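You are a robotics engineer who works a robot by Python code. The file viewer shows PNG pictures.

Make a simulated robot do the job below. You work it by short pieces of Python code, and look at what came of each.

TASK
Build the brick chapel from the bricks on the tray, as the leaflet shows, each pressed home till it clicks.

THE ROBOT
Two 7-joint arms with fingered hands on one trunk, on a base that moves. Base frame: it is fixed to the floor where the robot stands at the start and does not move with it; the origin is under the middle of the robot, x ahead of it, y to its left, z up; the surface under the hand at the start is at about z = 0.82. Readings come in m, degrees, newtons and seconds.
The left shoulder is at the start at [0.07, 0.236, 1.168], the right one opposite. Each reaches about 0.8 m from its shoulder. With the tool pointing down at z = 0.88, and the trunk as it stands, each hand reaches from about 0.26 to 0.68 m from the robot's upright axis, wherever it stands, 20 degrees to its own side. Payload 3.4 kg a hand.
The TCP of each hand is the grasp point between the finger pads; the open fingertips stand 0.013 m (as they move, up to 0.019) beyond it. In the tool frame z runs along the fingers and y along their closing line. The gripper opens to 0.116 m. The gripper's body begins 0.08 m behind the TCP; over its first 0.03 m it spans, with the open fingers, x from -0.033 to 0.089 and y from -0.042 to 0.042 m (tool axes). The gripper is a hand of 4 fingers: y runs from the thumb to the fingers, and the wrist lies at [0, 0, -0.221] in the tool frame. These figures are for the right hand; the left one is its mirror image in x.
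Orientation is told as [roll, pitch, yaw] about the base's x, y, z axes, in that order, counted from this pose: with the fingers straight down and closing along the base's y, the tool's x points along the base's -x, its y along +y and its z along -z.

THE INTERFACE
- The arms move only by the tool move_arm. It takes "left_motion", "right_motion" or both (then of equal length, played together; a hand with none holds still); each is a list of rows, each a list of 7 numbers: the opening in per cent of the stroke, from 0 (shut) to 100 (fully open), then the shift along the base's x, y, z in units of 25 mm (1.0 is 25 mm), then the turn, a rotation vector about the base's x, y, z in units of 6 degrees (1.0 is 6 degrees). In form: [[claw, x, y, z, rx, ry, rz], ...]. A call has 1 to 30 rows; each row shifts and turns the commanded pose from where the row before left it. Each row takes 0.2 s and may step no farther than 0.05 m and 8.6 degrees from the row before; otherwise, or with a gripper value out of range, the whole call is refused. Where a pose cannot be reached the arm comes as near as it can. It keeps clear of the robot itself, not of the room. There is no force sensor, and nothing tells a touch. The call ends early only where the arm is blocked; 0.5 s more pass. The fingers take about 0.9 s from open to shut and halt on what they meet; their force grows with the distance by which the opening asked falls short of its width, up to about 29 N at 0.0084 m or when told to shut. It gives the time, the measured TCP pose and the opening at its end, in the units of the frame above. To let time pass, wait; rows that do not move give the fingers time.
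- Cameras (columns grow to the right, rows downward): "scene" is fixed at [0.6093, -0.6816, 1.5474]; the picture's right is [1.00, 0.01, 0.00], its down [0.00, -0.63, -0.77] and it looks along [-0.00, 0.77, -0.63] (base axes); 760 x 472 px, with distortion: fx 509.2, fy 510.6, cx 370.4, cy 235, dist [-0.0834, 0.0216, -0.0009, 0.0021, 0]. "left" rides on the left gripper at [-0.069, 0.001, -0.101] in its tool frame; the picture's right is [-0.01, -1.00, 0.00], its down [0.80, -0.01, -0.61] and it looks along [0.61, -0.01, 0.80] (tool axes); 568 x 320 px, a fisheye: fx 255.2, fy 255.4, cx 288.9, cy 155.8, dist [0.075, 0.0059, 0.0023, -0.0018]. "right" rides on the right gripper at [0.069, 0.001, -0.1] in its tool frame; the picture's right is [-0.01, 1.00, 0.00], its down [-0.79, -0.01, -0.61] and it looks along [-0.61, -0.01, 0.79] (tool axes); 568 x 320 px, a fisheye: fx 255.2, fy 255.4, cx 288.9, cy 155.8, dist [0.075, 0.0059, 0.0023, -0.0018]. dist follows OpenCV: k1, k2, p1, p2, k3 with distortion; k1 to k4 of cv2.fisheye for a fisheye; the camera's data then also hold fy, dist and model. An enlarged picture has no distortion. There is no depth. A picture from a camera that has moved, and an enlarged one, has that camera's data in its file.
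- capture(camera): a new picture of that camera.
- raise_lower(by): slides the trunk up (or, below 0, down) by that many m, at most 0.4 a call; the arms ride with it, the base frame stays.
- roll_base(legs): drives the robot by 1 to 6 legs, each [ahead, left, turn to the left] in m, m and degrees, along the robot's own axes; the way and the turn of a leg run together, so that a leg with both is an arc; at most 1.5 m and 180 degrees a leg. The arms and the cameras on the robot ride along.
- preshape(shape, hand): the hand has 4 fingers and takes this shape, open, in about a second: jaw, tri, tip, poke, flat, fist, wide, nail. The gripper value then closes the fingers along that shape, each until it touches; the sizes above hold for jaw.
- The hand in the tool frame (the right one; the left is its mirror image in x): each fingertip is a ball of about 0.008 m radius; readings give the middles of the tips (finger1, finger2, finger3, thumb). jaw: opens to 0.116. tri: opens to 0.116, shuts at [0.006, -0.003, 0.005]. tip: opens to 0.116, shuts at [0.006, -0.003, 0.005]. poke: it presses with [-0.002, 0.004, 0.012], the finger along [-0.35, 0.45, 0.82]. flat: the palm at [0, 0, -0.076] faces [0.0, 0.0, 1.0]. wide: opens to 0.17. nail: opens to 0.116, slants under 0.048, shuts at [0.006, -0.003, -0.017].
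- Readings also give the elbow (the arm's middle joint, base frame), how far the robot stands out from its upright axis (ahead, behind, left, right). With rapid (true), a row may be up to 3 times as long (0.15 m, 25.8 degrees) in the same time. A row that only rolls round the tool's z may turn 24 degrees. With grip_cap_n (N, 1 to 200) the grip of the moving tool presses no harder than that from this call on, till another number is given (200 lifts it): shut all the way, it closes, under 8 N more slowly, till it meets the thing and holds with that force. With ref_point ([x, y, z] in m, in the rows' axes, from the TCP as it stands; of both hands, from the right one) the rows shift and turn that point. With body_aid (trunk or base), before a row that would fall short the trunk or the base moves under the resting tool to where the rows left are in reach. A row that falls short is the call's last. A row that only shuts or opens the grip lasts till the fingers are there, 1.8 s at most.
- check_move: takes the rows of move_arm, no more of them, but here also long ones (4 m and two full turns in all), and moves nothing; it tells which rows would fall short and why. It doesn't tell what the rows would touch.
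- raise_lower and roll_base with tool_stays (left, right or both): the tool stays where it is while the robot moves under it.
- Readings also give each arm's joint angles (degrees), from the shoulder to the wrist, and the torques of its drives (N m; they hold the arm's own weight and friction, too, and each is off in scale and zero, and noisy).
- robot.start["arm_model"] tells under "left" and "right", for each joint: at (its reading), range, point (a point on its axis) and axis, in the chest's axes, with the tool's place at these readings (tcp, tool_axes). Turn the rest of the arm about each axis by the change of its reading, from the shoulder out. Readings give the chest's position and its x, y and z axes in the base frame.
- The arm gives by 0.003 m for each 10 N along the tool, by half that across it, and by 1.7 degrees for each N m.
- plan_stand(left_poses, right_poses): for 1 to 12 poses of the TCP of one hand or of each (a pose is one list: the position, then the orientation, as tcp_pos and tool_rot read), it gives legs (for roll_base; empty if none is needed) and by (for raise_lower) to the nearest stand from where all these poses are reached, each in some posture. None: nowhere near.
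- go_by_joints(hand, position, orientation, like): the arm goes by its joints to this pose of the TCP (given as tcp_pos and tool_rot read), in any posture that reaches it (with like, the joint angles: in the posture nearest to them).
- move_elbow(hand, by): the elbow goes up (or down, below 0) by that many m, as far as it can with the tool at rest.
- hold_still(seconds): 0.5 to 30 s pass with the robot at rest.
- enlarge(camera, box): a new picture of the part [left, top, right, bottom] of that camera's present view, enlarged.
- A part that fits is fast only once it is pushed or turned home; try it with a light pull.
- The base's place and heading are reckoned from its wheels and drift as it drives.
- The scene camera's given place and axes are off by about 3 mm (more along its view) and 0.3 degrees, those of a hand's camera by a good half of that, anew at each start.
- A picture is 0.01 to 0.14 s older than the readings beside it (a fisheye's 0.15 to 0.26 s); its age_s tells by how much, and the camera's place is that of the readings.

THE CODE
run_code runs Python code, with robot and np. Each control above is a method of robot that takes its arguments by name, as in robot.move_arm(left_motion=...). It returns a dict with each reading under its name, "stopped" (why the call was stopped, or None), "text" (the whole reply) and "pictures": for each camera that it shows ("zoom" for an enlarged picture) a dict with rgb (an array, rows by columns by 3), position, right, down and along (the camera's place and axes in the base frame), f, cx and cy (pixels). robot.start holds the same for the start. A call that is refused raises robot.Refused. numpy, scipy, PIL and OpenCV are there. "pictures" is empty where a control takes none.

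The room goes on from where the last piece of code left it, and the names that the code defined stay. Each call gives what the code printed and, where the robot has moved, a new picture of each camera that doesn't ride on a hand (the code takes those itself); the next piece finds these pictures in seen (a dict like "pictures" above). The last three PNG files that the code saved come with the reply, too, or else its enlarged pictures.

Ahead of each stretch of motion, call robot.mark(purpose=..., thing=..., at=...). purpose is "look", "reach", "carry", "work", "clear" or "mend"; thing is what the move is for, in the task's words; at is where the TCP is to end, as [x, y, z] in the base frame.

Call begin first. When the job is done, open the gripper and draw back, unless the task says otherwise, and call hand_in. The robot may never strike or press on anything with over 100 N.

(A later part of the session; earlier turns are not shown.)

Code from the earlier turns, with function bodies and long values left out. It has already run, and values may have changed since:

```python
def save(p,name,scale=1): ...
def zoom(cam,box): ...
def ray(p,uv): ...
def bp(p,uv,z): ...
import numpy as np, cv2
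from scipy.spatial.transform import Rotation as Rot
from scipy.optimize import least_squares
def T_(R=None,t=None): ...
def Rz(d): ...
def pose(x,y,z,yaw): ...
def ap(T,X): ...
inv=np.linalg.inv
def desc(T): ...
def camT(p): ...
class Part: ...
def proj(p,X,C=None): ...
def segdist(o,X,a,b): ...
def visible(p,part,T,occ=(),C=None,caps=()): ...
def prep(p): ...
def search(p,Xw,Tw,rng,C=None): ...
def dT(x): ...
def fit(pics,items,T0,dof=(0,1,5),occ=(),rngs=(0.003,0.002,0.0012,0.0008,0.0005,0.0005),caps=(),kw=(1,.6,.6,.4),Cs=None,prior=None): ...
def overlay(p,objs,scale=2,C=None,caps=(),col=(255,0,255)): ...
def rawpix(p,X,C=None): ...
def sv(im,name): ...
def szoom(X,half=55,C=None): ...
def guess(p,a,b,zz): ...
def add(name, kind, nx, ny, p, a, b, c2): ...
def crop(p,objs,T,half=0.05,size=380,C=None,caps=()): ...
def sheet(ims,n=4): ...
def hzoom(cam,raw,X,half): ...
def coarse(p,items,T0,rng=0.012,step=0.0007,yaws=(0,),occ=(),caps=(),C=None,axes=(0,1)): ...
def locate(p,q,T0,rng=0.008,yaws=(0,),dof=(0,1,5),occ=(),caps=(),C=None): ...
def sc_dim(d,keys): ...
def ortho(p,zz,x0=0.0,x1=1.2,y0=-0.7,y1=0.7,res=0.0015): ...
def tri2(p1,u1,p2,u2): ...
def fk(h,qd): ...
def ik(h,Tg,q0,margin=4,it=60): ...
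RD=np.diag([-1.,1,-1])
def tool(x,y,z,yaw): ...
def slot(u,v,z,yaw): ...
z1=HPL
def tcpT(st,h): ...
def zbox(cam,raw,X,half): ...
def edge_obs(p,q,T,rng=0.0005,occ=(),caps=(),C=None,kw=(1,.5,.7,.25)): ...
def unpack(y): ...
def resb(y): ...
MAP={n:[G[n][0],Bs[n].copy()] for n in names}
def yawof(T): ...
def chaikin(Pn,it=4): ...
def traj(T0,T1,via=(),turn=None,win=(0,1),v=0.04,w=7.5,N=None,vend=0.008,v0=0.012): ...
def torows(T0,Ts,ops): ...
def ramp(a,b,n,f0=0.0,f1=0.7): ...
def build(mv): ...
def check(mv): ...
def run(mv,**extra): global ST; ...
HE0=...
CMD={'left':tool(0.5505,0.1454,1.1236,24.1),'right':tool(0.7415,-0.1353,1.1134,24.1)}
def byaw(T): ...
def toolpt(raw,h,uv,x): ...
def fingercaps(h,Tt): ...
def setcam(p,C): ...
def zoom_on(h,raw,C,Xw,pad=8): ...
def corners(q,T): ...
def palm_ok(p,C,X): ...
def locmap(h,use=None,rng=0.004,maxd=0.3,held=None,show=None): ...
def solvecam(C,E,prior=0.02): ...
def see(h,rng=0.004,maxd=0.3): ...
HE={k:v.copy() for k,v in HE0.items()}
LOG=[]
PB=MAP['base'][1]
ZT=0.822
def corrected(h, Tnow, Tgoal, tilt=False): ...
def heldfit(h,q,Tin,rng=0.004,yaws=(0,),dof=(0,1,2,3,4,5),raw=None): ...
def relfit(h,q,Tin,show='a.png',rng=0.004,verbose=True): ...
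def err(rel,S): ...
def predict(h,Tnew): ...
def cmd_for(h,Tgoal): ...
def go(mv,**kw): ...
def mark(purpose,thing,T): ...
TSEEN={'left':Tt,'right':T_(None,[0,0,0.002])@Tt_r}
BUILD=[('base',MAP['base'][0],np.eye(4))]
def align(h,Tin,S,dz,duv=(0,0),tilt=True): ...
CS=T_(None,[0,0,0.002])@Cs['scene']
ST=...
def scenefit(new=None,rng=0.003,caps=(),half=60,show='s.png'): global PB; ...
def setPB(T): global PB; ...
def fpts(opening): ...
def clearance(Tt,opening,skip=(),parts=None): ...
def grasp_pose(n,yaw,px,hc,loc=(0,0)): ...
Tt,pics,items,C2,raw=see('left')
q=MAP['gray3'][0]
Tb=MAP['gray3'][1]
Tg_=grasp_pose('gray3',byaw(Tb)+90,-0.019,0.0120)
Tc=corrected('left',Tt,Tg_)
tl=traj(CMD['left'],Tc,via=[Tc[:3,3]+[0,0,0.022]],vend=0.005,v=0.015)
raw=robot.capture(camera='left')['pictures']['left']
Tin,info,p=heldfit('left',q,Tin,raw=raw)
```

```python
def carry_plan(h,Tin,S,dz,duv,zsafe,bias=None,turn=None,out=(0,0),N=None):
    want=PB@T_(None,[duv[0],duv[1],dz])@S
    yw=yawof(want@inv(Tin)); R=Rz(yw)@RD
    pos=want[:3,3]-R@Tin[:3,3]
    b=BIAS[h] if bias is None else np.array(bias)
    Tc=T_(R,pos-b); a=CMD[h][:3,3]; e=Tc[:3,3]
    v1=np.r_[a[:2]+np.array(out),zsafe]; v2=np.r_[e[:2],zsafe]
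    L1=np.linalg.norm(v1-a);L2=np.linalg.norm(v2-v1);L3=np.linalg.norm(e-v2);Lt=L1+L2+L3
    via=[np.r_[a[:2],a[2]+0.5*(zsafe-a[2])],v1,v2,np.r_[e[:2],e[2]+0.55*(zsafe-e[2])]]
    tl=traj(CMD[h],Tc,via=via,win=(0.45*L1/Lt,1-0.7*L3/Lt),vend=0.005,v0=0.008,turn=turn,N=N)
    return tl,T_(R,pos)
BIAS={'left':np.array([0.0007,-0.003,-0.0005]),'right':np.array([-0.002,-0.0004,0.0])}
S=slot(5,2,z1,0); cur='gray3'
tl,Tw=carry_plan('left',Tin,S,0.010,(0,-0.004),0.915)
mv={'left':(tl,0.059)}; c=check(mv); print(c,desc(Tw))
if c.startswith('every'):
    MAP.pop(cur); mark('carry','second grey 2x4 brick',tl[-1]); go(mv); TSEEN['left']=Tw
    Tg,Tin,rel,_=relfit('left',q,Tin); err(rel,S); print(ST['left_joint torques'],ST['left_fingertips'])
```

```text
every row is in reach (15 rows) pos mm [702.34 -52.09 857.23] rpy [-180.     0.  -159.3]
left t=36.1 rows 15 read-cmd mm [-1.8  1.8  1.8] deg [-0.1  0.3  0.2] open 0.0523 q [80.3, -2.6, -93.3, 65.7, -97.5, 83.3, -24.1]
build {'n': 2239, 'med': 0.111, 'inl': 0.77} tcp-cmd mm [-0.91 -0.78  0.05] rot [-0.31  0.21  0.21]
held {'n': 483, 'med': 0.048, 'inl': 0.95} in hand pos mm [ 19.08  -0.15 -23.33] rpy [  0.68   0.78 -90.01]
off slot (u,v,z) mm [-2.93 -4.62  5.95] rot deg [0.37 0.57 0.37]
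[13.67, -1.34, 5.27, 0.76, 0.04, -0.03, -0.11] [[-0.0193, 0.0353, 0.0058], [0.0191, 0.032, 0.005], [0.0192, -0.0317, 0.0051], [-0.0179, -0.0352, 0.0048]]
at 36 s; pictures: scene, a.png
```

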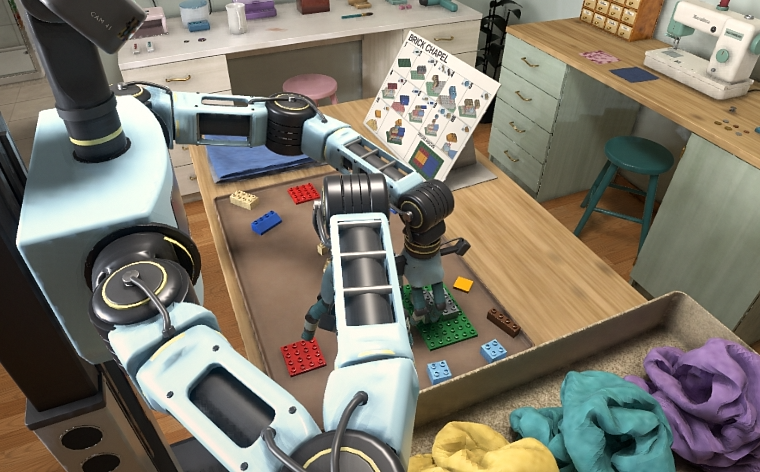

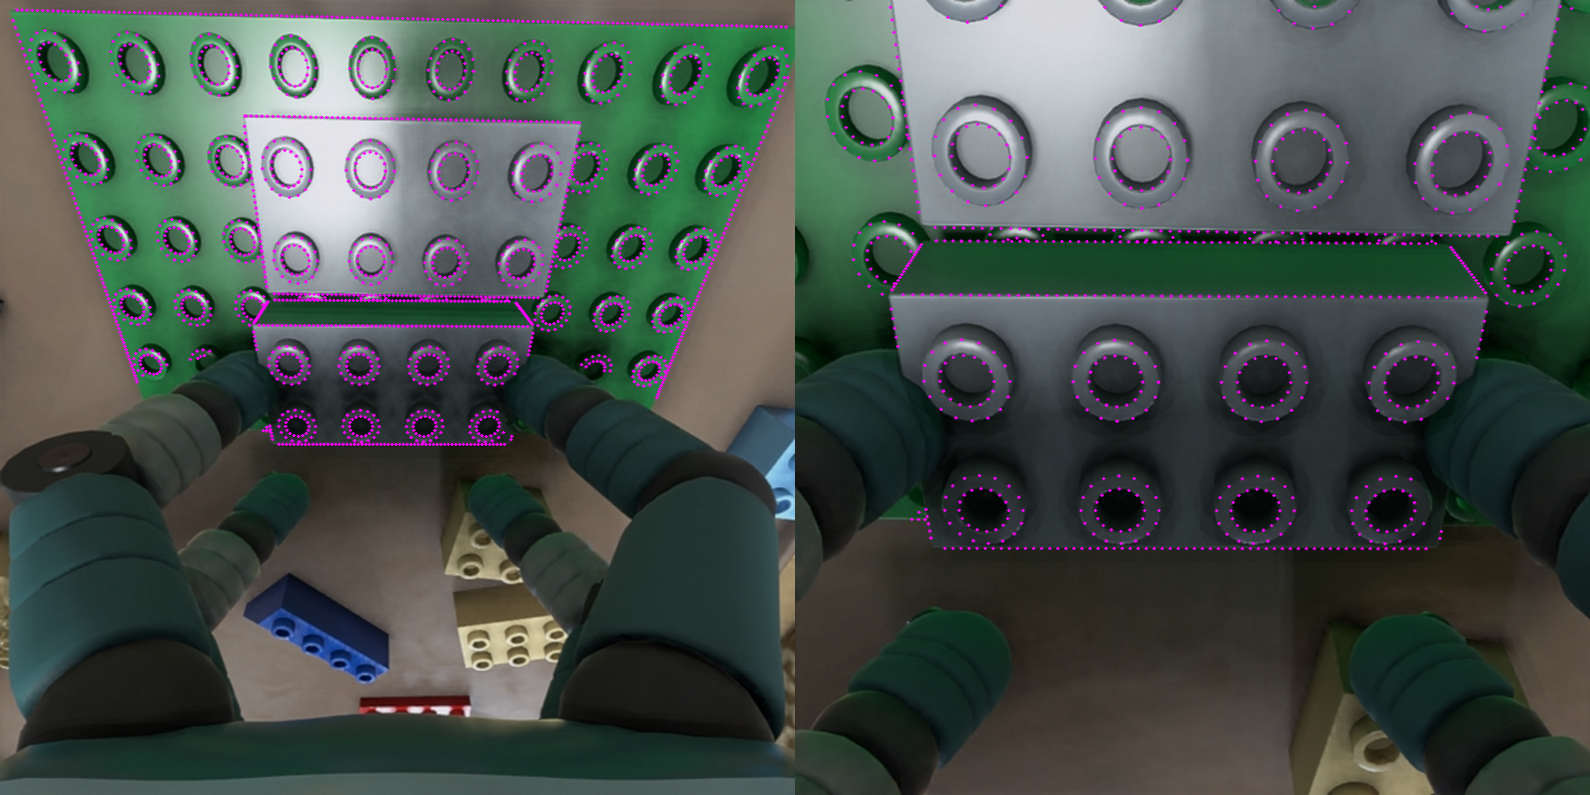

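```python
Tf=PB@T_(None,[0,0,-0.004])@S@inv(Tin)
print(clearance(Tf,0.047,['base','gray2']),clearance(Tf,0.08,['base','gray2']))
Tc=align('left',Tin,S,0.0050,(0,-0.0003),tilt=False)
mark('carry','second grey 2x4 brick',Tc); go({'left':(traj(CMD['left'],Tc,N=2),0.059)})
Tg,Tin,rel,_=relfit('left',q,Tin,rng=0.002); err(rel,S); print(ST['left_joint torques'],ST['left_fingertips'])
```

```text
[(np.float64(9.9), 'tan22'), (np.float64(59.2), 'gray1'), (np.float64(61.2), 'bs1')] [(np.float64(12.2), 'tan22'), (np.float64(51.9), 'gray1'), (np.float64(56.4), 'lb2')]
left t=36.8 rows 2 read-cmd mm [-0.6  0.2  0.7] deg [-0.1  0.4  0.1] open 0.0523 q [80.3, -4.1, -93.3, 63.0, -97.3, 83.4, -25.8]
build {'n': 2449, 'med': 0.103, 'inl': 0.79} tcp-cmd mm [-1.31 -0.49  0.49] rot [-0.19  0.27  0.1 ]
held {'n': 403, 'med': 0.049, 'inl': 0.95} in hand pos mm [ 19.32  -0.1  -23.14] rpy [  1.11   0.96 -90.04]
off slot (u,v,z) mm [-0.48 -0.34  5.63] rot deg [ 0.79  0.87 -0.15]
[13.3, -1.39, 5.17, 0.58, -0.12, -0.15, -0.07] [[-0.0193, 0.0353, 0.0058], [0.0191, 0.032, 0.005], [0.0192, -0.0317, 0.0051], [-0.0179, -0.0352, 0.0048]]
at 37 s; pictures: scene, a.png
```

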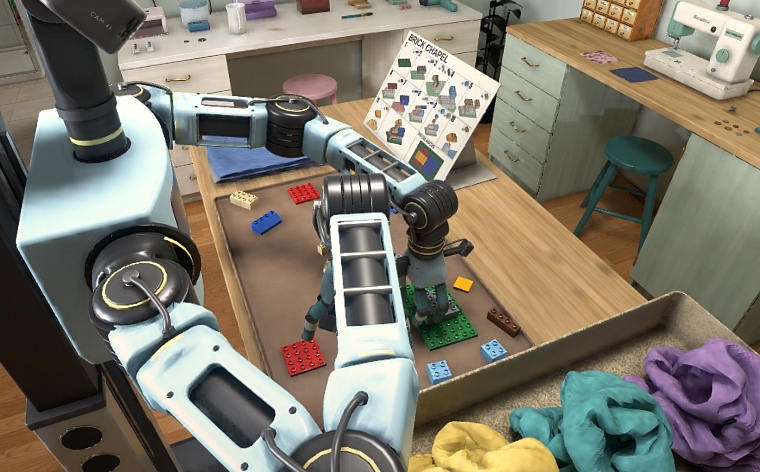

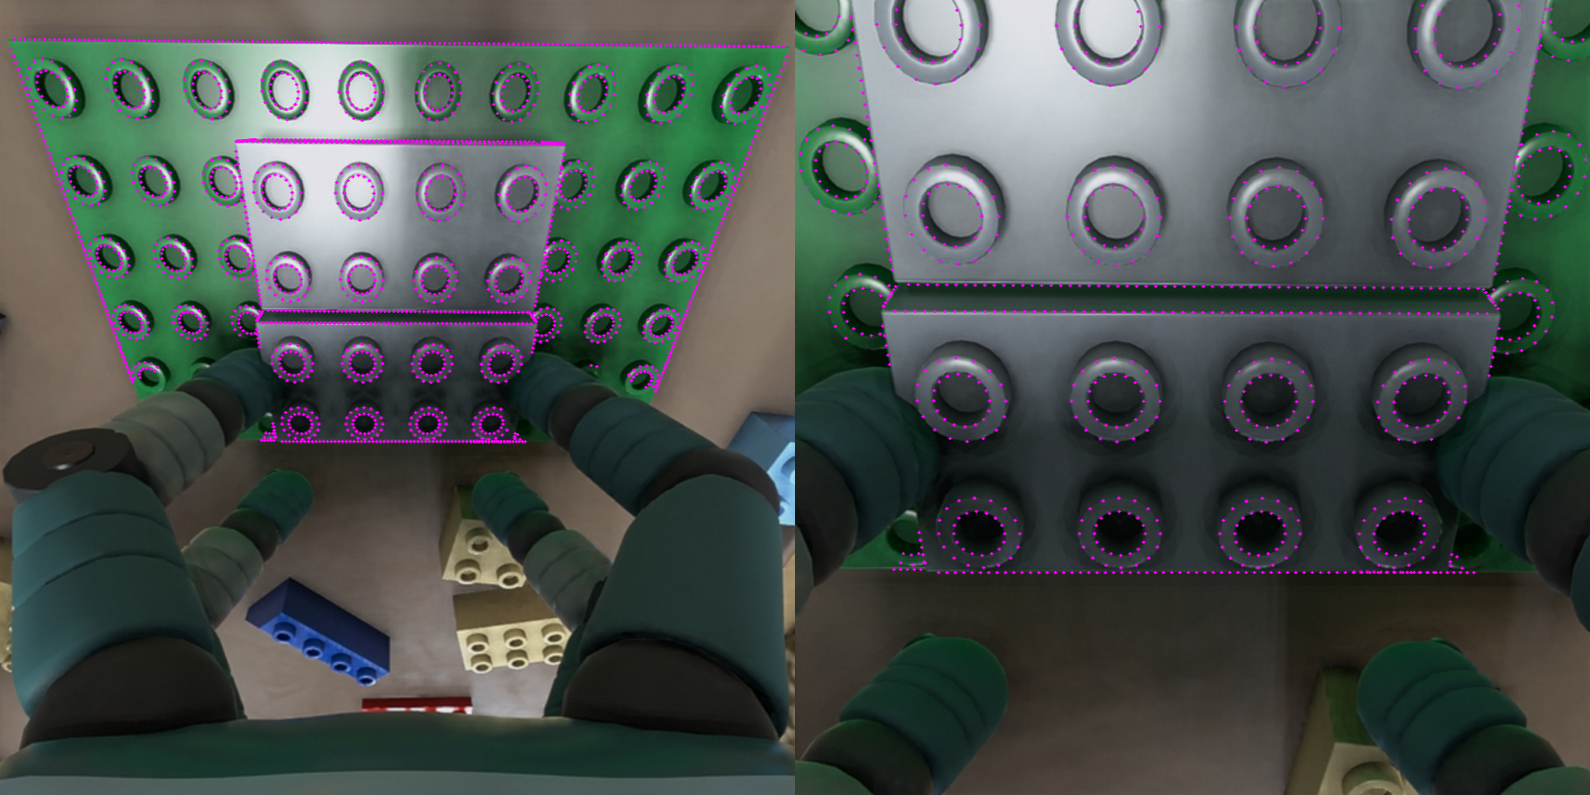

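```python
Tc=align('left',Tin,S,0.0,(0,-0.0001),tilt=False)
mark('work','second grey 2x4 brick',Tc); go({'left':(traj(CMD['left'],Tc,v=0.003,vend=0.002,v0=0.003),0.059)})
Tg,Tin,rel,_=relfit('left',q,Tin,rng=0.002); err(rel,S); print(ST['left_joint torques'],ST['left_fingertips'])
```

```text
left t=37.7 rows 2 read-cmd mm [-1.9 -0.4  3.4] deg [-0.1  0.3 -0.1] open 0.0531 q [79.8, -4.4, -93.6, 62.6, -97.6, 82.8, -25.7]
build {'n': 2460, 'med': 0.099, 'inl': 0.81} tcp-cmd mm [-1.38 -1.59  1.8 ] rot [-0.17  0.02 -0.13]
held {'n': 418, 'med': 0.059, 'inl': 0.92} in hand pos mm [ 19.77   0.94 -21.35] rpy [  0.61   0.11 -89.72]
off slot (u,v,z) mm [0.06 0.01 3.17] rot deg [ 0.53 -0.04  0.09]
[11.67, -0.61, 3.94, 0.8, -0.05, -0.23, -0.13] [[-0.0193, 0.0366, 0.0047], [0.0191, 0.032, 0.005], [0.0192, -0.0317, 0.0051], [-0.0192, -0.0359, 0.0045]]
at 38 s; pictures: scene, a.png
```

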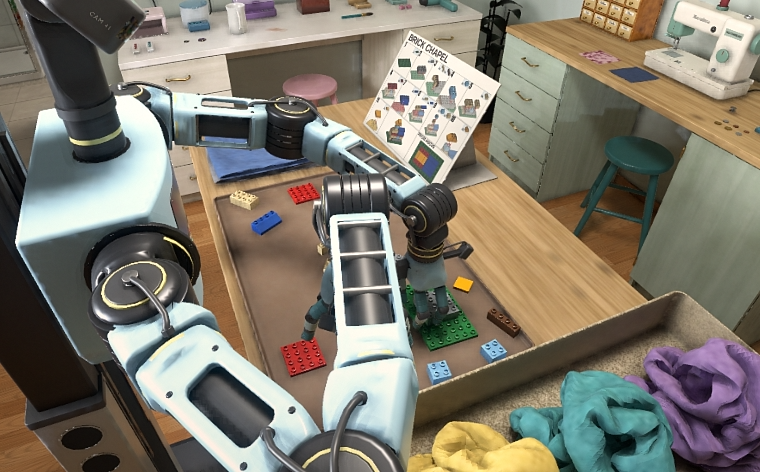

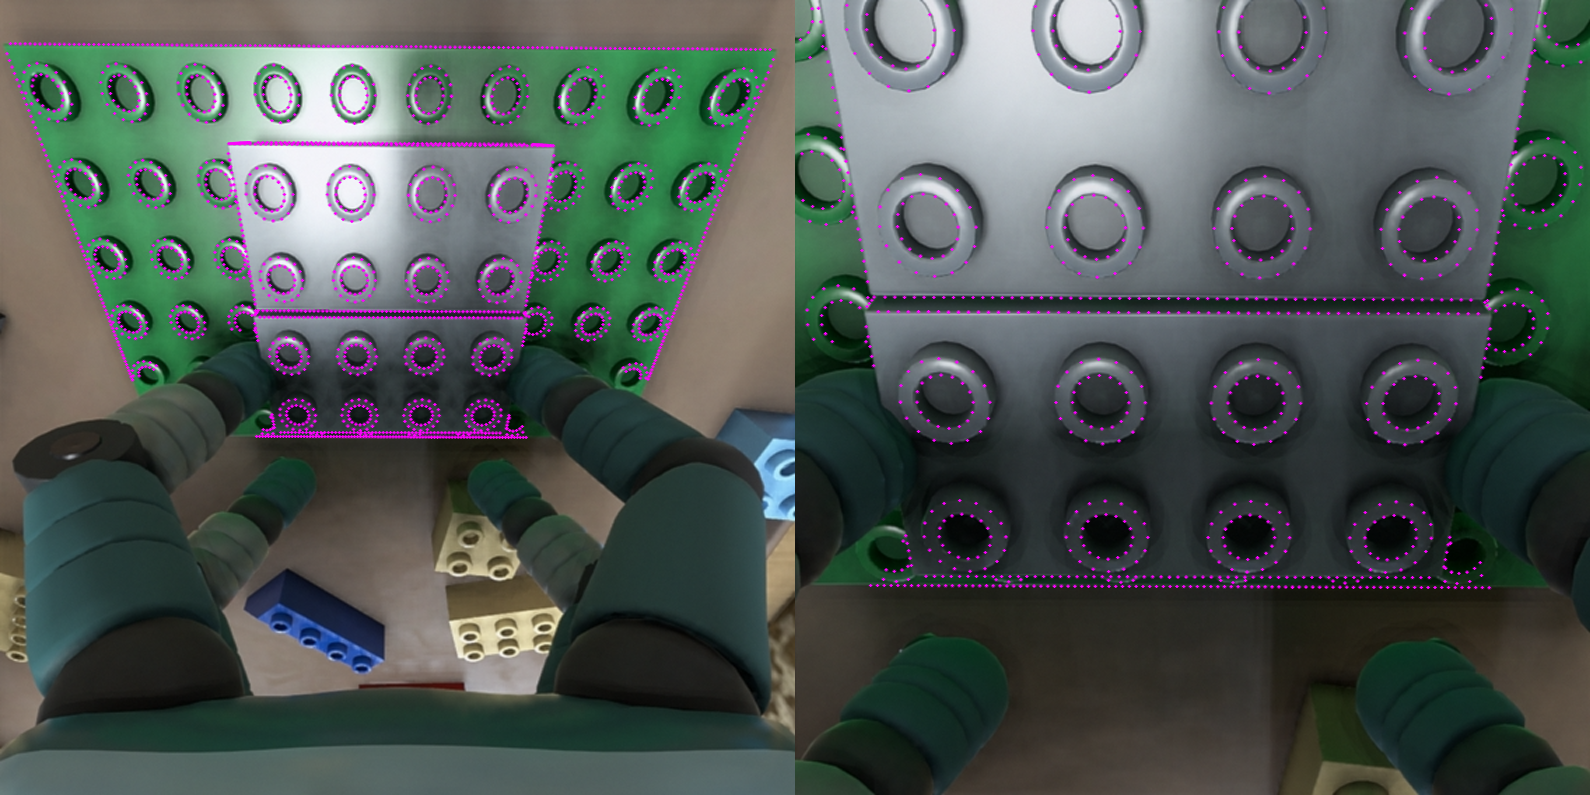

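```python
Tc=T_(None,[0,0,-0.008])@CMD['left']
mark('work','second grey 2x4 brick',Tc); go({'left':(traj(CMD['left'],Tc,v=0.003,vend=0.002,v0=0.003),0.059)},grip_cap_n=10)
TSEEN['left']=T_(None,[0,0,0.003])@TSEEN['left']
Tg,Tin,rel,_=relfit('left',q,Tin,rng=0.003); err(rel,S); print(ST['left_joint torques'],ST['left_fingertips'])
```

```text
left t=38.6 rows 3 read-cmd mm [-1.5 -0.6  6.4] deg [0.1 0.  0. ] open 0.0527 q [79.3, -4.8, -94.1, 61.7, -98.0, 82.2, -26.0]
build {'n': 2561, 'med': 0.1, 'inl': 0.79} tcp-cmd mm [-1.17 -1.39  4.13] rot [-0.11  0.05 -0.09]
held {'n': 369, 'med': 0.073, 'inl': 0.82} in hand pos mm [ 18.36   1.53 -16.91] rpy [ -1.22   1.47 -90.3 ]
off slot (u,v,z) mm [-0.69 -1.13  1.95] rot deg [-1.3   1.39 -0.43]
[9.26, -1.03, 2.44, 0.16, 0.06, -0.26, -0.06] [[-0.0193, 0.0366, 0.0047], [0.0191, 0.032, 0.005], [0.0192, -0.0317, 0.0051], [-0.0192, -0.0359, 0.0045]]
at 39 s; pictures: scene, a.png
```

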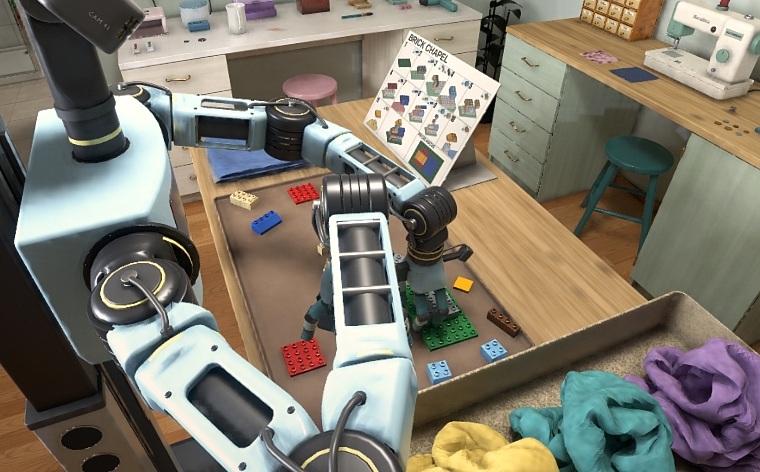

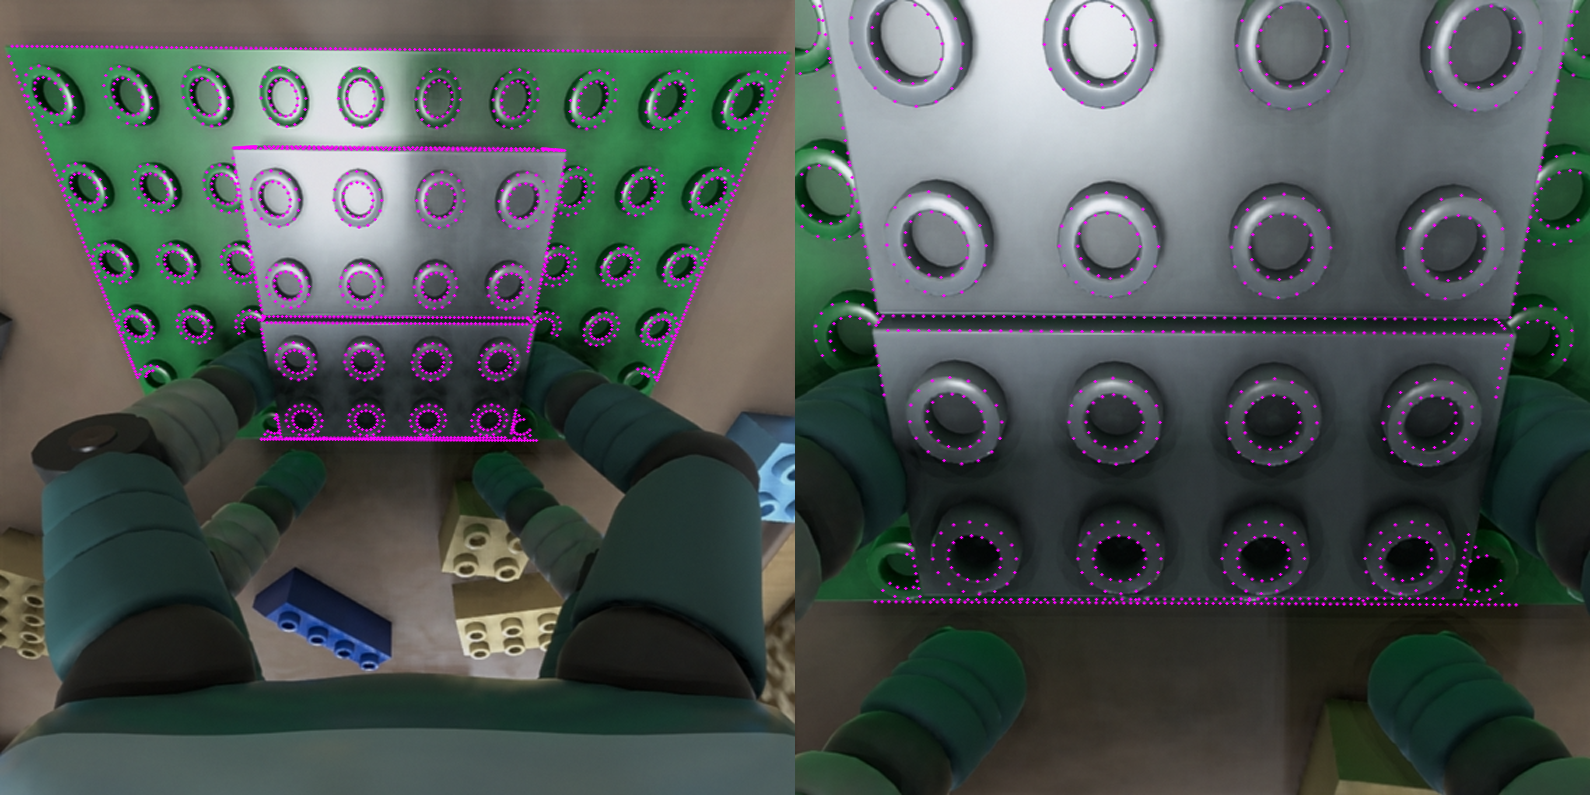

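```python
def seatfit(h,q,S,Tg,zs=(0,0.0016,0.0032),show='b.png'):
    """height of a part that stands on its studs, from the hand camera"""
    raw=robot.capture(camera=h)['pictures'][h]; C=HE[h]; caps=fingercaps(h,np.eye(4))
    p=zoom_on(h,raw,C,corners(q,Tg@S),pad=12); occ=[(qq,Tg@S_) for n,qq,S_ in BUILD if S_ is not S]
    best=None
    for dz in zs:
        T,i=fit([p],[(q,np.eye(4))],Tg@T_(None,[0,0,dz])@S,dof=(0,1,2),occ=occ,caps=caps,rngs=(0.001,0.0007,0.0005,0.0004),kw=(1,.5,.8,0))
        T,i=fit([p],[(q,np.eye(4))],T,dof=range(6),occ=occ,caps=caps,rngs=(0.0007,0.0005,0.0004,0.0003),kw=(1,.5,.8,0))
        if best is None or i['inl']>best[1]['inl']: best=(T,i)
    T,i=best; top=T_(None,[0,0,q.h])
    print('seat',i,end=' top '); d,r_=err(inv(Tg)@T@top,S@top)
    if show: sv(overlay(p,[(q,T)],1.4,caps=caps),show)
    return T,d,r_
Tin,d,r_=seatfit('left',q,S,Tg,show=None); print(desc(inv(T_(RD))@Tin))
Tc=T_(None,[0,0,-0.004])@CMD['left']
mark('work','second grey 2x4 brick',Tc); go({'left':([CMD['left']]+traj(CMD['left'],Tc,v=0.002,vend=0.002,v0=0.002),0.050)},grip_cap_n=14)
TSEEN['left']=T_(None,[0,0,0.002])@TSEEN['left']
Tg,_,_,_=relfit('left',None,None,rng=0.003,show=None); Tin,d,r_=seatfit('left',q,S,Tg); print(desc(inv(T_(RD))@Tin)); print(ST['left_joint torques'],ST['left_fingertips'])
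```

```text
seat {'n': 407, 'med': 0.049, 'inl': 0.96} top off slot (u,v,z) mm [-0.01 -0.08  3.11] rot deg [ 0.53 -0.16  0.04]
pos mm [ 19.59   0.81 -15.74] rpy [ 6.100e-01 -8.000e-02 -8.982e+01]
left t=40.2 rows 4 read-cmd mm [ 0.8 -0.9  9.1] deg [ 0.4 -0.5 -0.1] open 0.0495 q [79.3, -5.0, -94.3, 61.6, -98.5, 81.8, -26.0]
build {'n': 2743, 'med': 0.11, 'inl': 0.76} tcp-cmd mm [-0.37 -0.55  7.39] rot [-0.02 -0.49 -0.21]
seat {'n': 405, 'med': 0.044, 'inl': 0.96} top off slot (u,v,z) mm [-0.05 -0.14  3.8 ] rot deg [-0.53 -0.13  0.08]
pos mm [ 18.     0.41 -14.49] rpy [-9.800e-01  6.000e-02 -8.965e+01]
[5.34, -0.16, 0.19, 0.2, 0.29, -0.06, -0.11] [[-0.0195, 0.036, 0.0043], [0.0189, 0.0295, 0.0056], [0.0191, -0.0279, 0.0046], [-0.0176, -0.0339, 0.0035]]
at 40 s; pictures: scene, b.png
```

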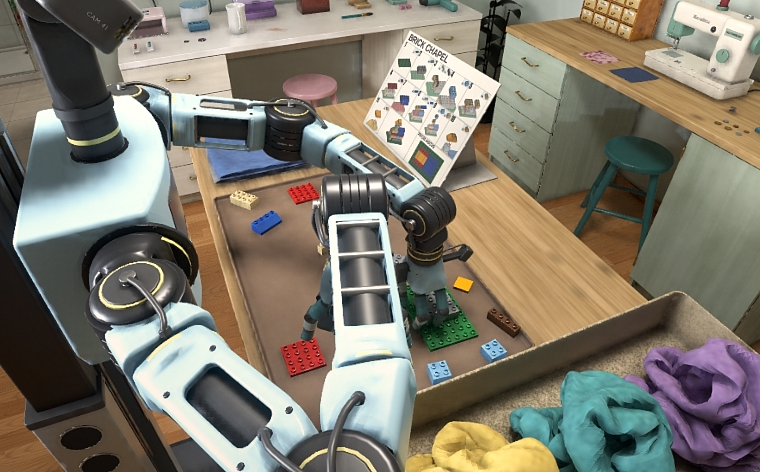

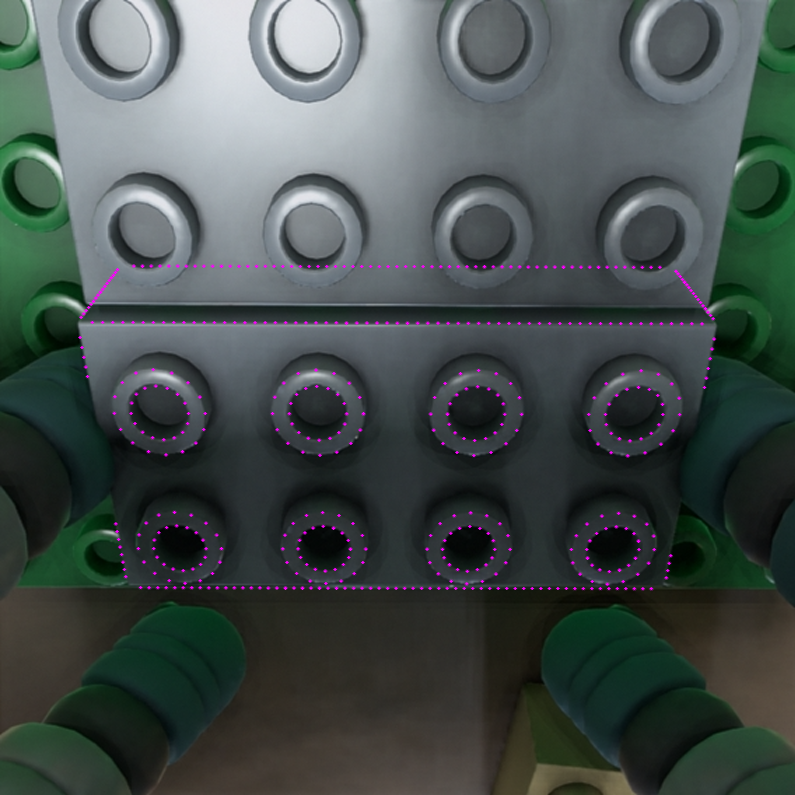

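```python
ps=szoom((PB@S)[:3,3]+[0,0,0.015],40,CS); setcam(ps,CS)
im=overlay(ps,[(qq,PB@S_) for n,qq,S_ in BUILD]+[tuple(MAP['tan22'])],2)
tips=ap(TSEEN['left'],np.array(ST['left_fingertips']))
for t in tips:
    u=proj(ps,t[None])[0]*2; cv2.circle(im,(int(u[0]),int(u[1])),int(0.008*ps['f']/0.95*2),(255,255,0),1)
sv(im,'s.png')
print(np.round(ap(inv(PB),tips)*1000,1)); print(clearance(TSEEN['left'],0.041,['base','gray2']))
raw=robot.capture(camera='left')['pictures']['left']
p=zoom('left',[300,60,460,220]); save(p,'a.png',2)
print(ST['text'])
```

```text
[[-35.6 -14.7  20.3]
 [-29.3 -53.1  18.7]
 [ 28.1 -53.6  19.9]
 [ 34.3 -17.   21.3]]
[(np.float64(9.9), 'tan22'), (np.float64(60.5), 'gray1'), (np.float64(62.1), 'bs1')]
time: 40.2
left_tcp_pos: [0.7079, -0.0515, 0.8483]
left_tool_rot: [0.2, -0.6, 20.4]
left_opening: 0.0495
left_shape: tri
left_fingertips: [[-0.0195, 0.036, 0.0043], [0.0189, 0.0295, 0.0056], [0.0191, -0.0279, 0.0046], [-0.0176, -0.0339, 0.0035]]
left_joint angles: [79.3, -5.0, -94.3, 61.6, -98.5, 81.8, -26.0]
left_joint torques: [5.34, -0.16, 0.19, 0.2, 0.29, -0.06, -0.11]
left_elbow: [0.4688, 0.1339, 1.1155]
right_tcp_pos: [0.5968, -0.2405, 1.0007]
right_tool_rot: [0.0, 0.2, 69.8]
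right_opening: 0.116
right_shape: jaw
right_fingertips: [[0.0186, 0.0658, 0.0047], [-0.0187, 0.0658, 0.0054], [-0.0185, -0.0661, 0.0053], [0.0194, -0.0656, 0.0047]]
right_joint angles: [92.7, 71.7, -79.4, 142.9, -78.8, 97.5, 116.2]
right_joint torques: [8.09, -0.36, 5.61, -1.9, -0.03, 0.12, -0.01]
right_elbow: [0.6019, -0.5398, 1.1775]
left joints allow a turn about the tool's z of: [140.0, -200.0]
trunk travel left (down, up): [-0.675, 0.265]
robot x, y, heading: [0.2356, -0.1688, 24.2]
stands out: [0.573, 0.263, 0.292, 0.549]
chest position: [0.2371, -0.17, 1.1682]
chest axes: [[0.9133, 0.4073, -0.0003], [-0.4073, 0.9133, 0.0009], [0.0007, -0.0007, 1.0]]
at 40 s; pictures: s.png, a.png
```

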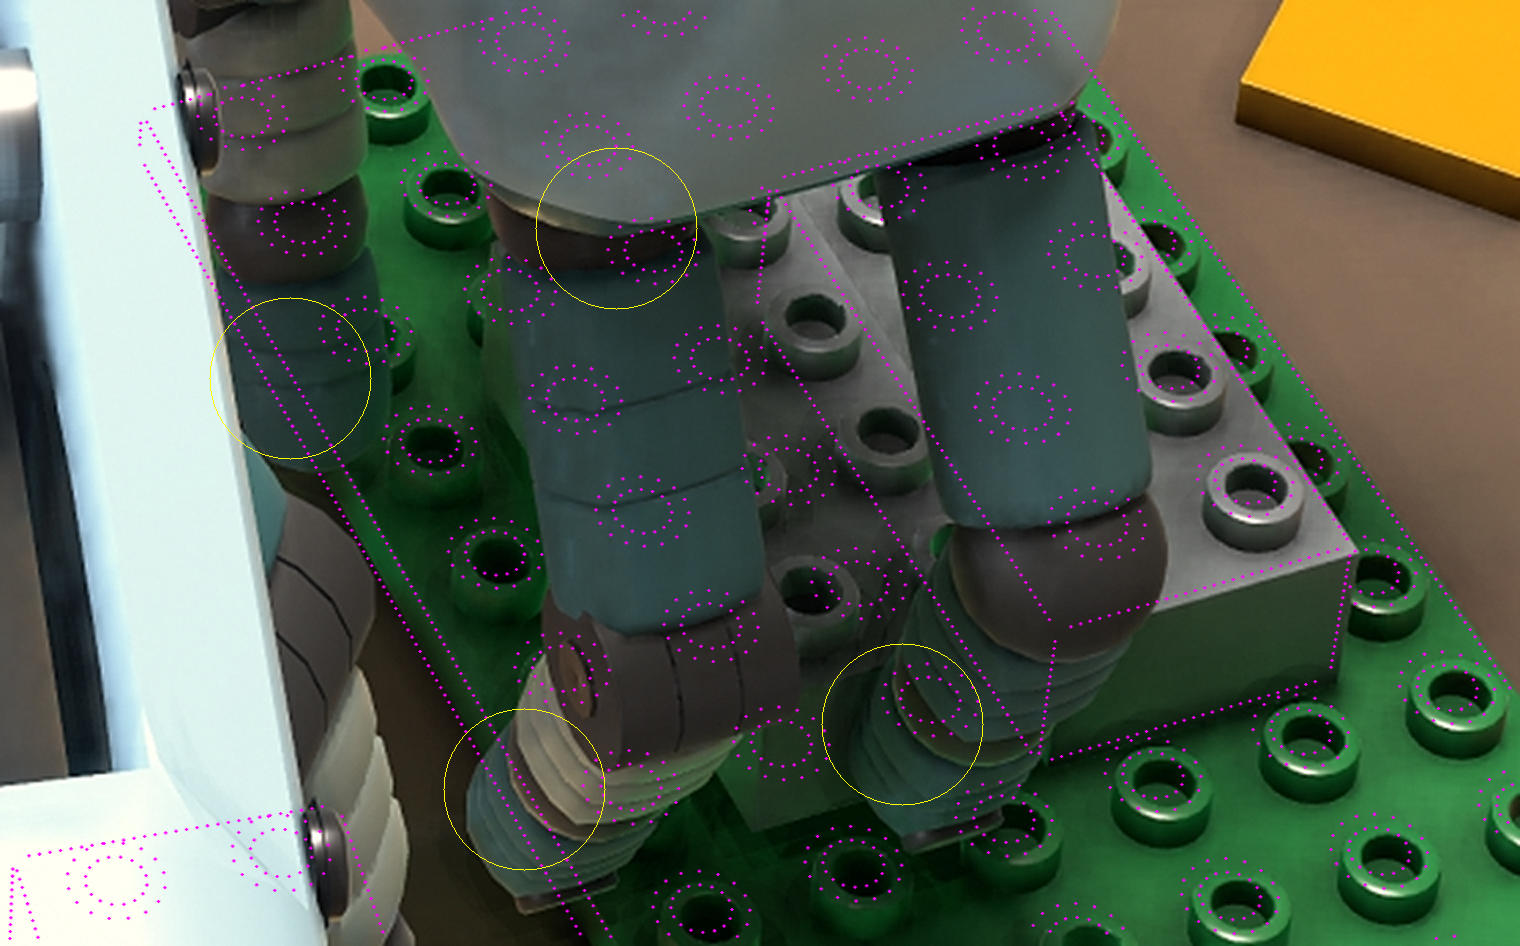

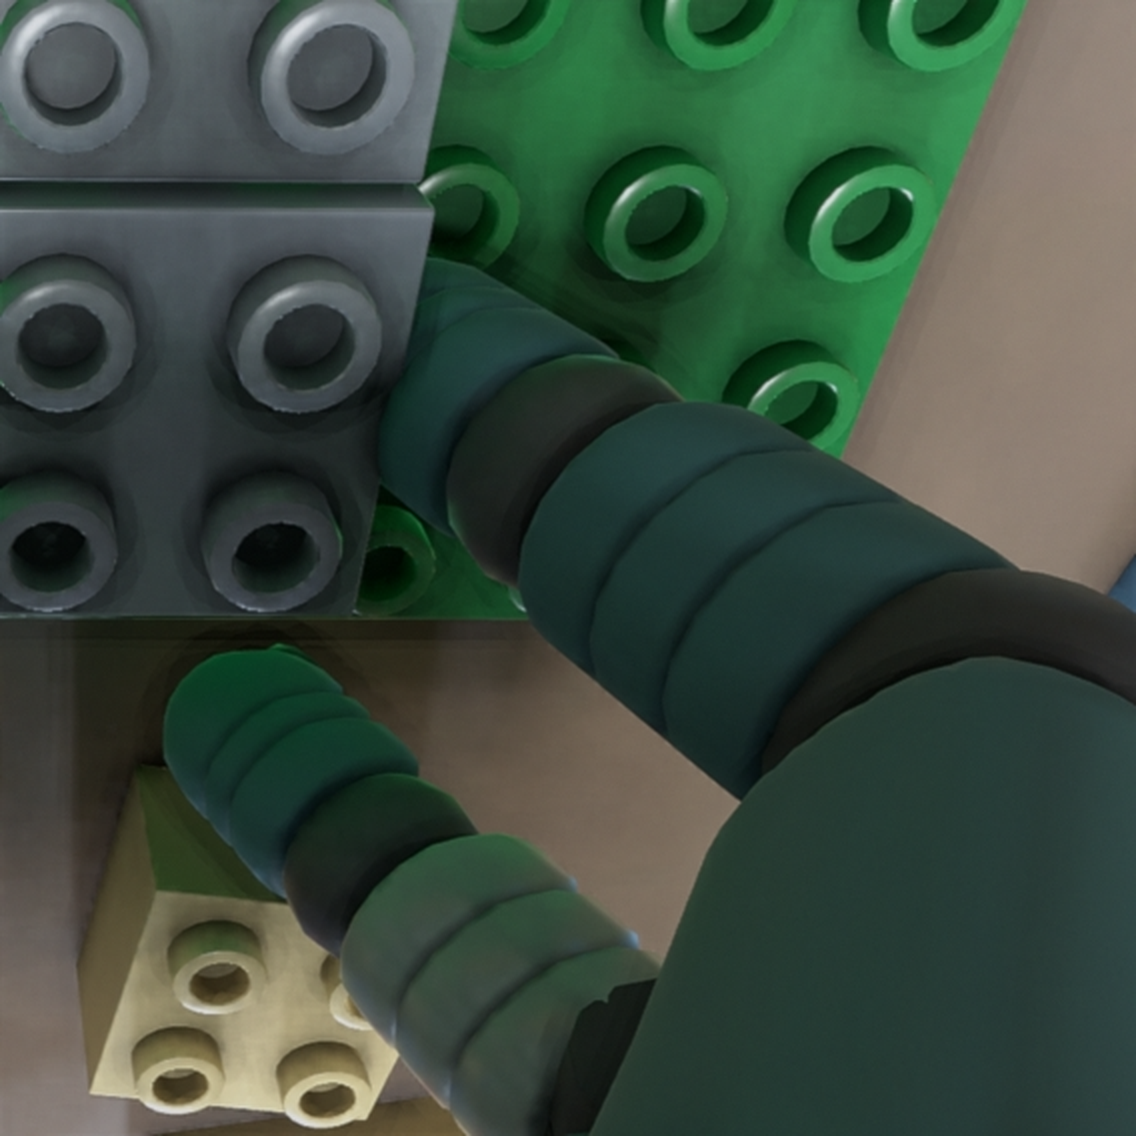

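```python
def calib(h,W=None):
    L=[e for e in LOG if e['h']==h]
    c0=np.array([0.65,0,0.85])
    def res(y):
        W=T_(None,c0)@pose(y[0]*1e-3,y[1]*1e-3,y[2]*1e-3,y[3])@T_(None,-c0); He=T_(None,y[4:7]*1e-3)@HE0[h]@T_(Rot.from_rotvec(np.radians(y[7:10])).as_matrix())
        R=[y[:3]/2.5,[y[3]/0.3],y[4:7]/1.7,y[7:10]/0.2]
        for e in L:
            A=inv(e['read'])@W@e['C']@inv(He); R+=[A[:3,3]*1000/0.9,Rot.from_matrix(A[:3,:3]).as_rotvec(degrees=True)/0.2]
        return np.concatenate(R)
    s=least_squares(res,np.zeros(10),loss='soft_l1'); print(h,len(L),'W',np.round(s.x[:4],2),'HE t',np.round(s.x[4:7],2),'r',np.round(s.x[7:],2),'rms',np.round(np.sqrt((s.fun[10:].reshape(-1,6)**2).mean(0)),2)); return s.x
calib('left')
h='left'; T0=CMD[h]; up=lambda d,T=None: T_(None,[0,0,d])@(CMD[h] if T is None else T)
sh=T_(None,PB[:3,1]*-0.0015)
seq=[(up(0.007),0.050),(up(0.008),0.072),(up(0.018),0.072),(sh@up(0.031),0.072),(sh@up(0.035),0.050),(sh@up(0.035),0.030),(sh@up(0.033),0.016),(sh@up(0.028),0.016),(sh@up(0.024),0.016),(sh@up(0.021),0.016),(sh@up(0.018),0.016),(sh@up(0.015),0.016)]
mark('work','second grey 2x4 brick',seq[-1][0]); go({h:([s_[0] for s_ in seq],[s_[1] for s_ in seq])})
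Tg,_,_,_=relfit('left',None,None,rng=0.003,show='a.png'); Tin,d,r_=seatfit('left',q,S,Tg); print(desc(inv(T_(RD))@Tin)); print(ST['left_joint torques'],ST['left_fingertips'])
```

```text
left 15 W [-1.47  0.58  1.07  0.16] HE t [1.3  0.79 0.35] r [ 0.01  0.1  -0.07] rms [0.81 1.02 0.8  0.99 0.9  0.91]
left t=44.2 rows 12 read-cmd mm [-0.3 -1.5  8.3] deg [ 0.3 -0.4 -0.1] open 0.0164 q [80.7, -4.3, -93.5, 63.6, -97.6, 83.1, -24.9]
build {'n': 2696, 'med': 0.106, 'inl': 0.81} tcp-cmd mm [-0.17 -2.09  6.66] rot [ 0.19 -0.5  -0.11]
seat {'n': 224, 'med': 0.05, 'inl': 0.85} top off slot (u,v,z) mm [ 0.03 -0.25 -0.18] rot deg [ 0.77  0.03 -0.  ]
pos mm [ 19.98   1.82 -32.77] rpy [ 2.400e-01  3.000e-02 -8.984e+01]
[5.23, 0.21, 0.43, 0.6, 0.35, 0.1, -0.15] [[-0.019, 0.0148, 0.004], [0.0193, 0.0154, 0.005], [0.0194, -0.0159, 0.0044], [-0.0183, -0.0142, 0.0034]]
at 44 s; pictures: scene, a.png, b.png
```

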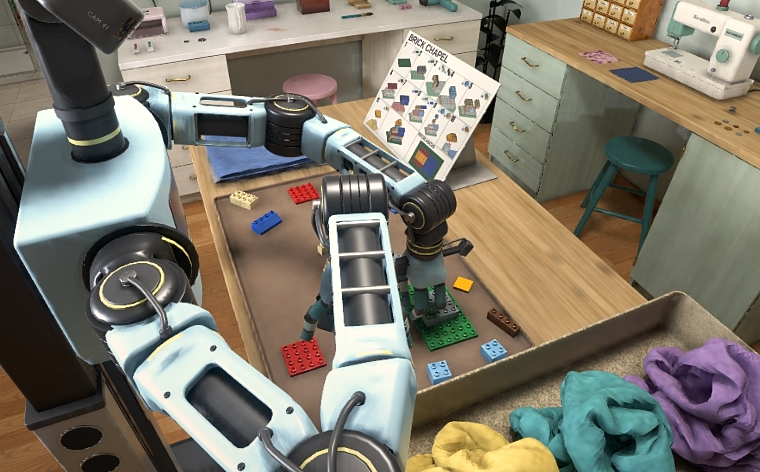

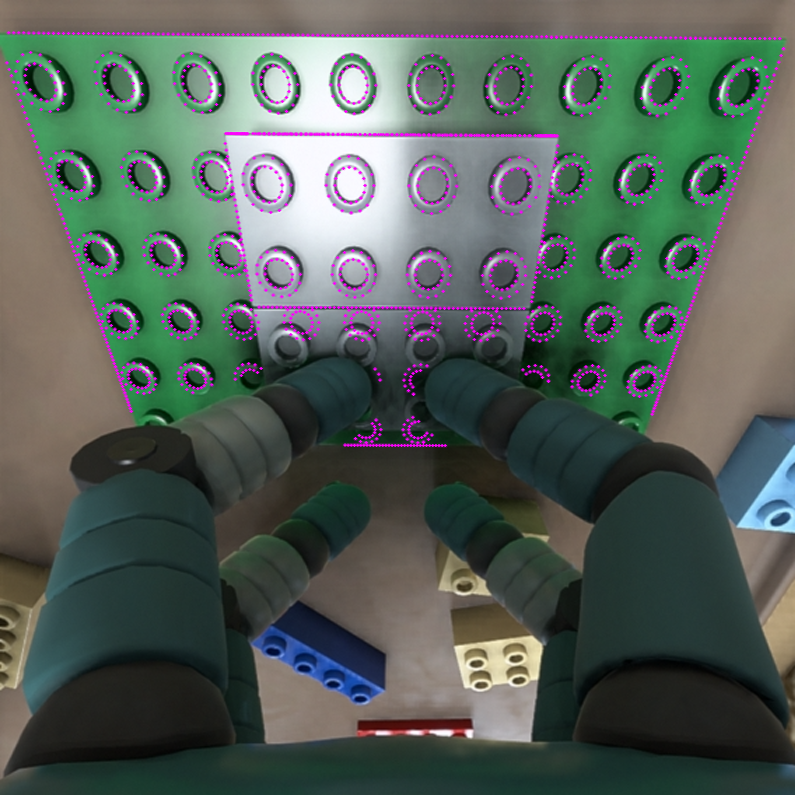

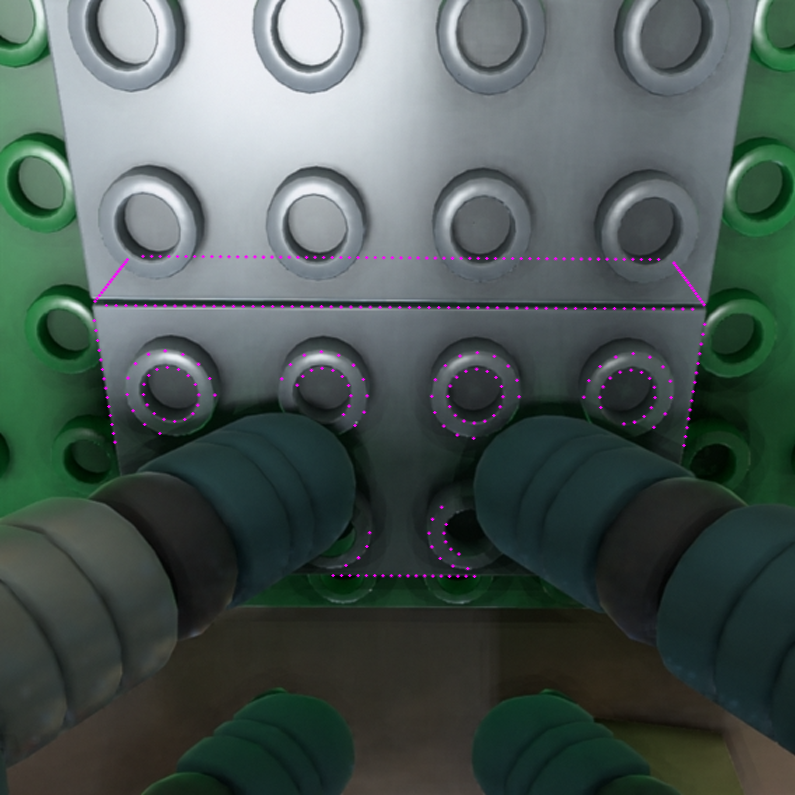

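```python
BUILD.append(('gray3',q,S)); setPB(PB)
D=T_(None,[0.0014,0.0005,0]); HE['left']=D@HE0['left']
def reach_plan(h,Th,zsafe,lift=0.0,N=None,turn=None,win=None,extra=()):
    a=CMD[h][:3,3]; e=Th[:3,3]; via=[]
    if lift>0: via+=[a+[0,0,0.6*lift],np.r_[a[:2],max(zsafe,a[2]+lift)]]
    via+=list(extra)
    if zsafe>e[2]+0.005: via+=[np.r_[e[:2],zsafe]]
    pts=[a]+via+[e]; Ls=[np.linalg.norm(pts[i+1]-pts[i]) for i in range(len(pts)-1)]
    w=win or (min(0.6*lift/sum(Ls),0.4) if lift>0 else 0.0,0.95)
    return traj(CMD[h],Th,via=via,win=w,N=N,turn=turn,v0=0.014)
def hover_cmd(h,Tgrasp,dz=0.04,bias=None):
    return T_(None,np.array([0,0,dz])-(BIAS[h] if bias is None else np.array(bias)))@Tgrasp
cur='gray1'; q,Tb=MAP[cur]
Tg_=grasp_pose(cur,byaw(Tb)+90,-0.019,0.015); print(clearance(Tg_,0.078,[cur]))
Th=hover_cmd('right',Tg_)
Tw=tool(0.47,0.24,0.96,-48.7)
tl=reach_plan('left',Tw,0.93,lift=0.05)
tr=reach_plan('right',Th,0.95,N=len(tl))
mv={'left':(tl,ramp(0.016,0.078,len(tl),0.3,0.9)),'right':(tr,ramp(0.116,0.078,len(tr),0.2,0.9))}
c=check(mv); print(c)
print('least distance of the hands',min(np.linalg.norm((a[:3,3]-b[:3,3])[:2]) for a,b in zip(tl,tr)))
```

```text
[(np.float64(0.2), 'base'), (np.float64(7.0), 'tan2'), (np.float64(26.6), 'tan3')]
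every row is in reach (14 rows)
least distance of the hands 0.13384999756759802
at 44 s; pictures: scene
```

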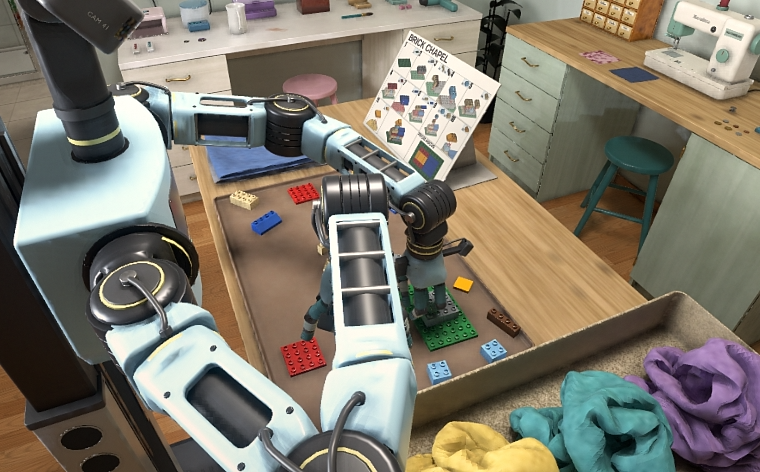

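```python
Tg_=grasp_pose(cur,byaw(Tb)+90,-0.019,0.016,(0,0.002)); print(clearance(Tg_,0.075,[cur]))
Th=hover_cmd('right',Tg_)
tr=[CMD['right']]*4+reach_plan('right',Th,0.95)
mv={'left':(tl,ramp(0.016,0.078,len(tl),0.3,0.9)),'right':(tr,ramp(0.116,0.075,len(tr),0.3,0.9))}
c=check(mv); print(c)
def mindist(tl,tr):
    n=max(len(tl),len(tr)); A=tl+[tl[-1]]*(n-len(tl)); B=tr+[tr[-1]]*(n-len(tr))
    return round(min(np.linalg.norm((a[:3,3]-b[:3,3])[:2]) for a,b in zip(A,B)),3)
print(mindist(tl,tr))
if c.startswith('every') and mindist(tl,tr)>0.19:
    mark('reach','third grey 2x4 brick',Th); go(mv)
    Tt,pics,items,C2,raw=see('right'); TSEEN['right']=Tt; save(raw,'r.png',2); calib('right')
```

```text
[(np.float64(2.9), 'base'), (np.float64(8.7), 'tan2'), (np.float64(25.9), 'tan3')]
every row is in reach (16 rows)
0.216
left t=48.7 rows 16 read-cmd mm [-1.5  1.   1.4] deg [-0.1  0.2 -0.1] open 0.0791 q [88.0, 75.9, -84.5, 126.7, -88.3, 93.4, -111.9]
right t=48.7 rows 16 read-cmd mm [-2.2 -0.   1.9] deg [-0.2  0.2 -0. ] open 0.0738 q [84.3, 2.7, -93.6, 70.1, -94.0, 84.4, 111.5]
seen ['otile', 'gray1', 'tan2', 'arch', 'gray2'] med px 0.65 tcp-cmd mm [-1.38  0.23 -0.44] rot [-0.09  0.81  0.16]
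right 2 W [-0.44  0.45  0.62  0.1 ] HE t [ 0.13 -0.31  0.27] r [0.02 0.25 0.09] rms [1.12 0.23 1.39 1.3  0.7  0.84]
at 49 s; pictures: scene, r.png
```

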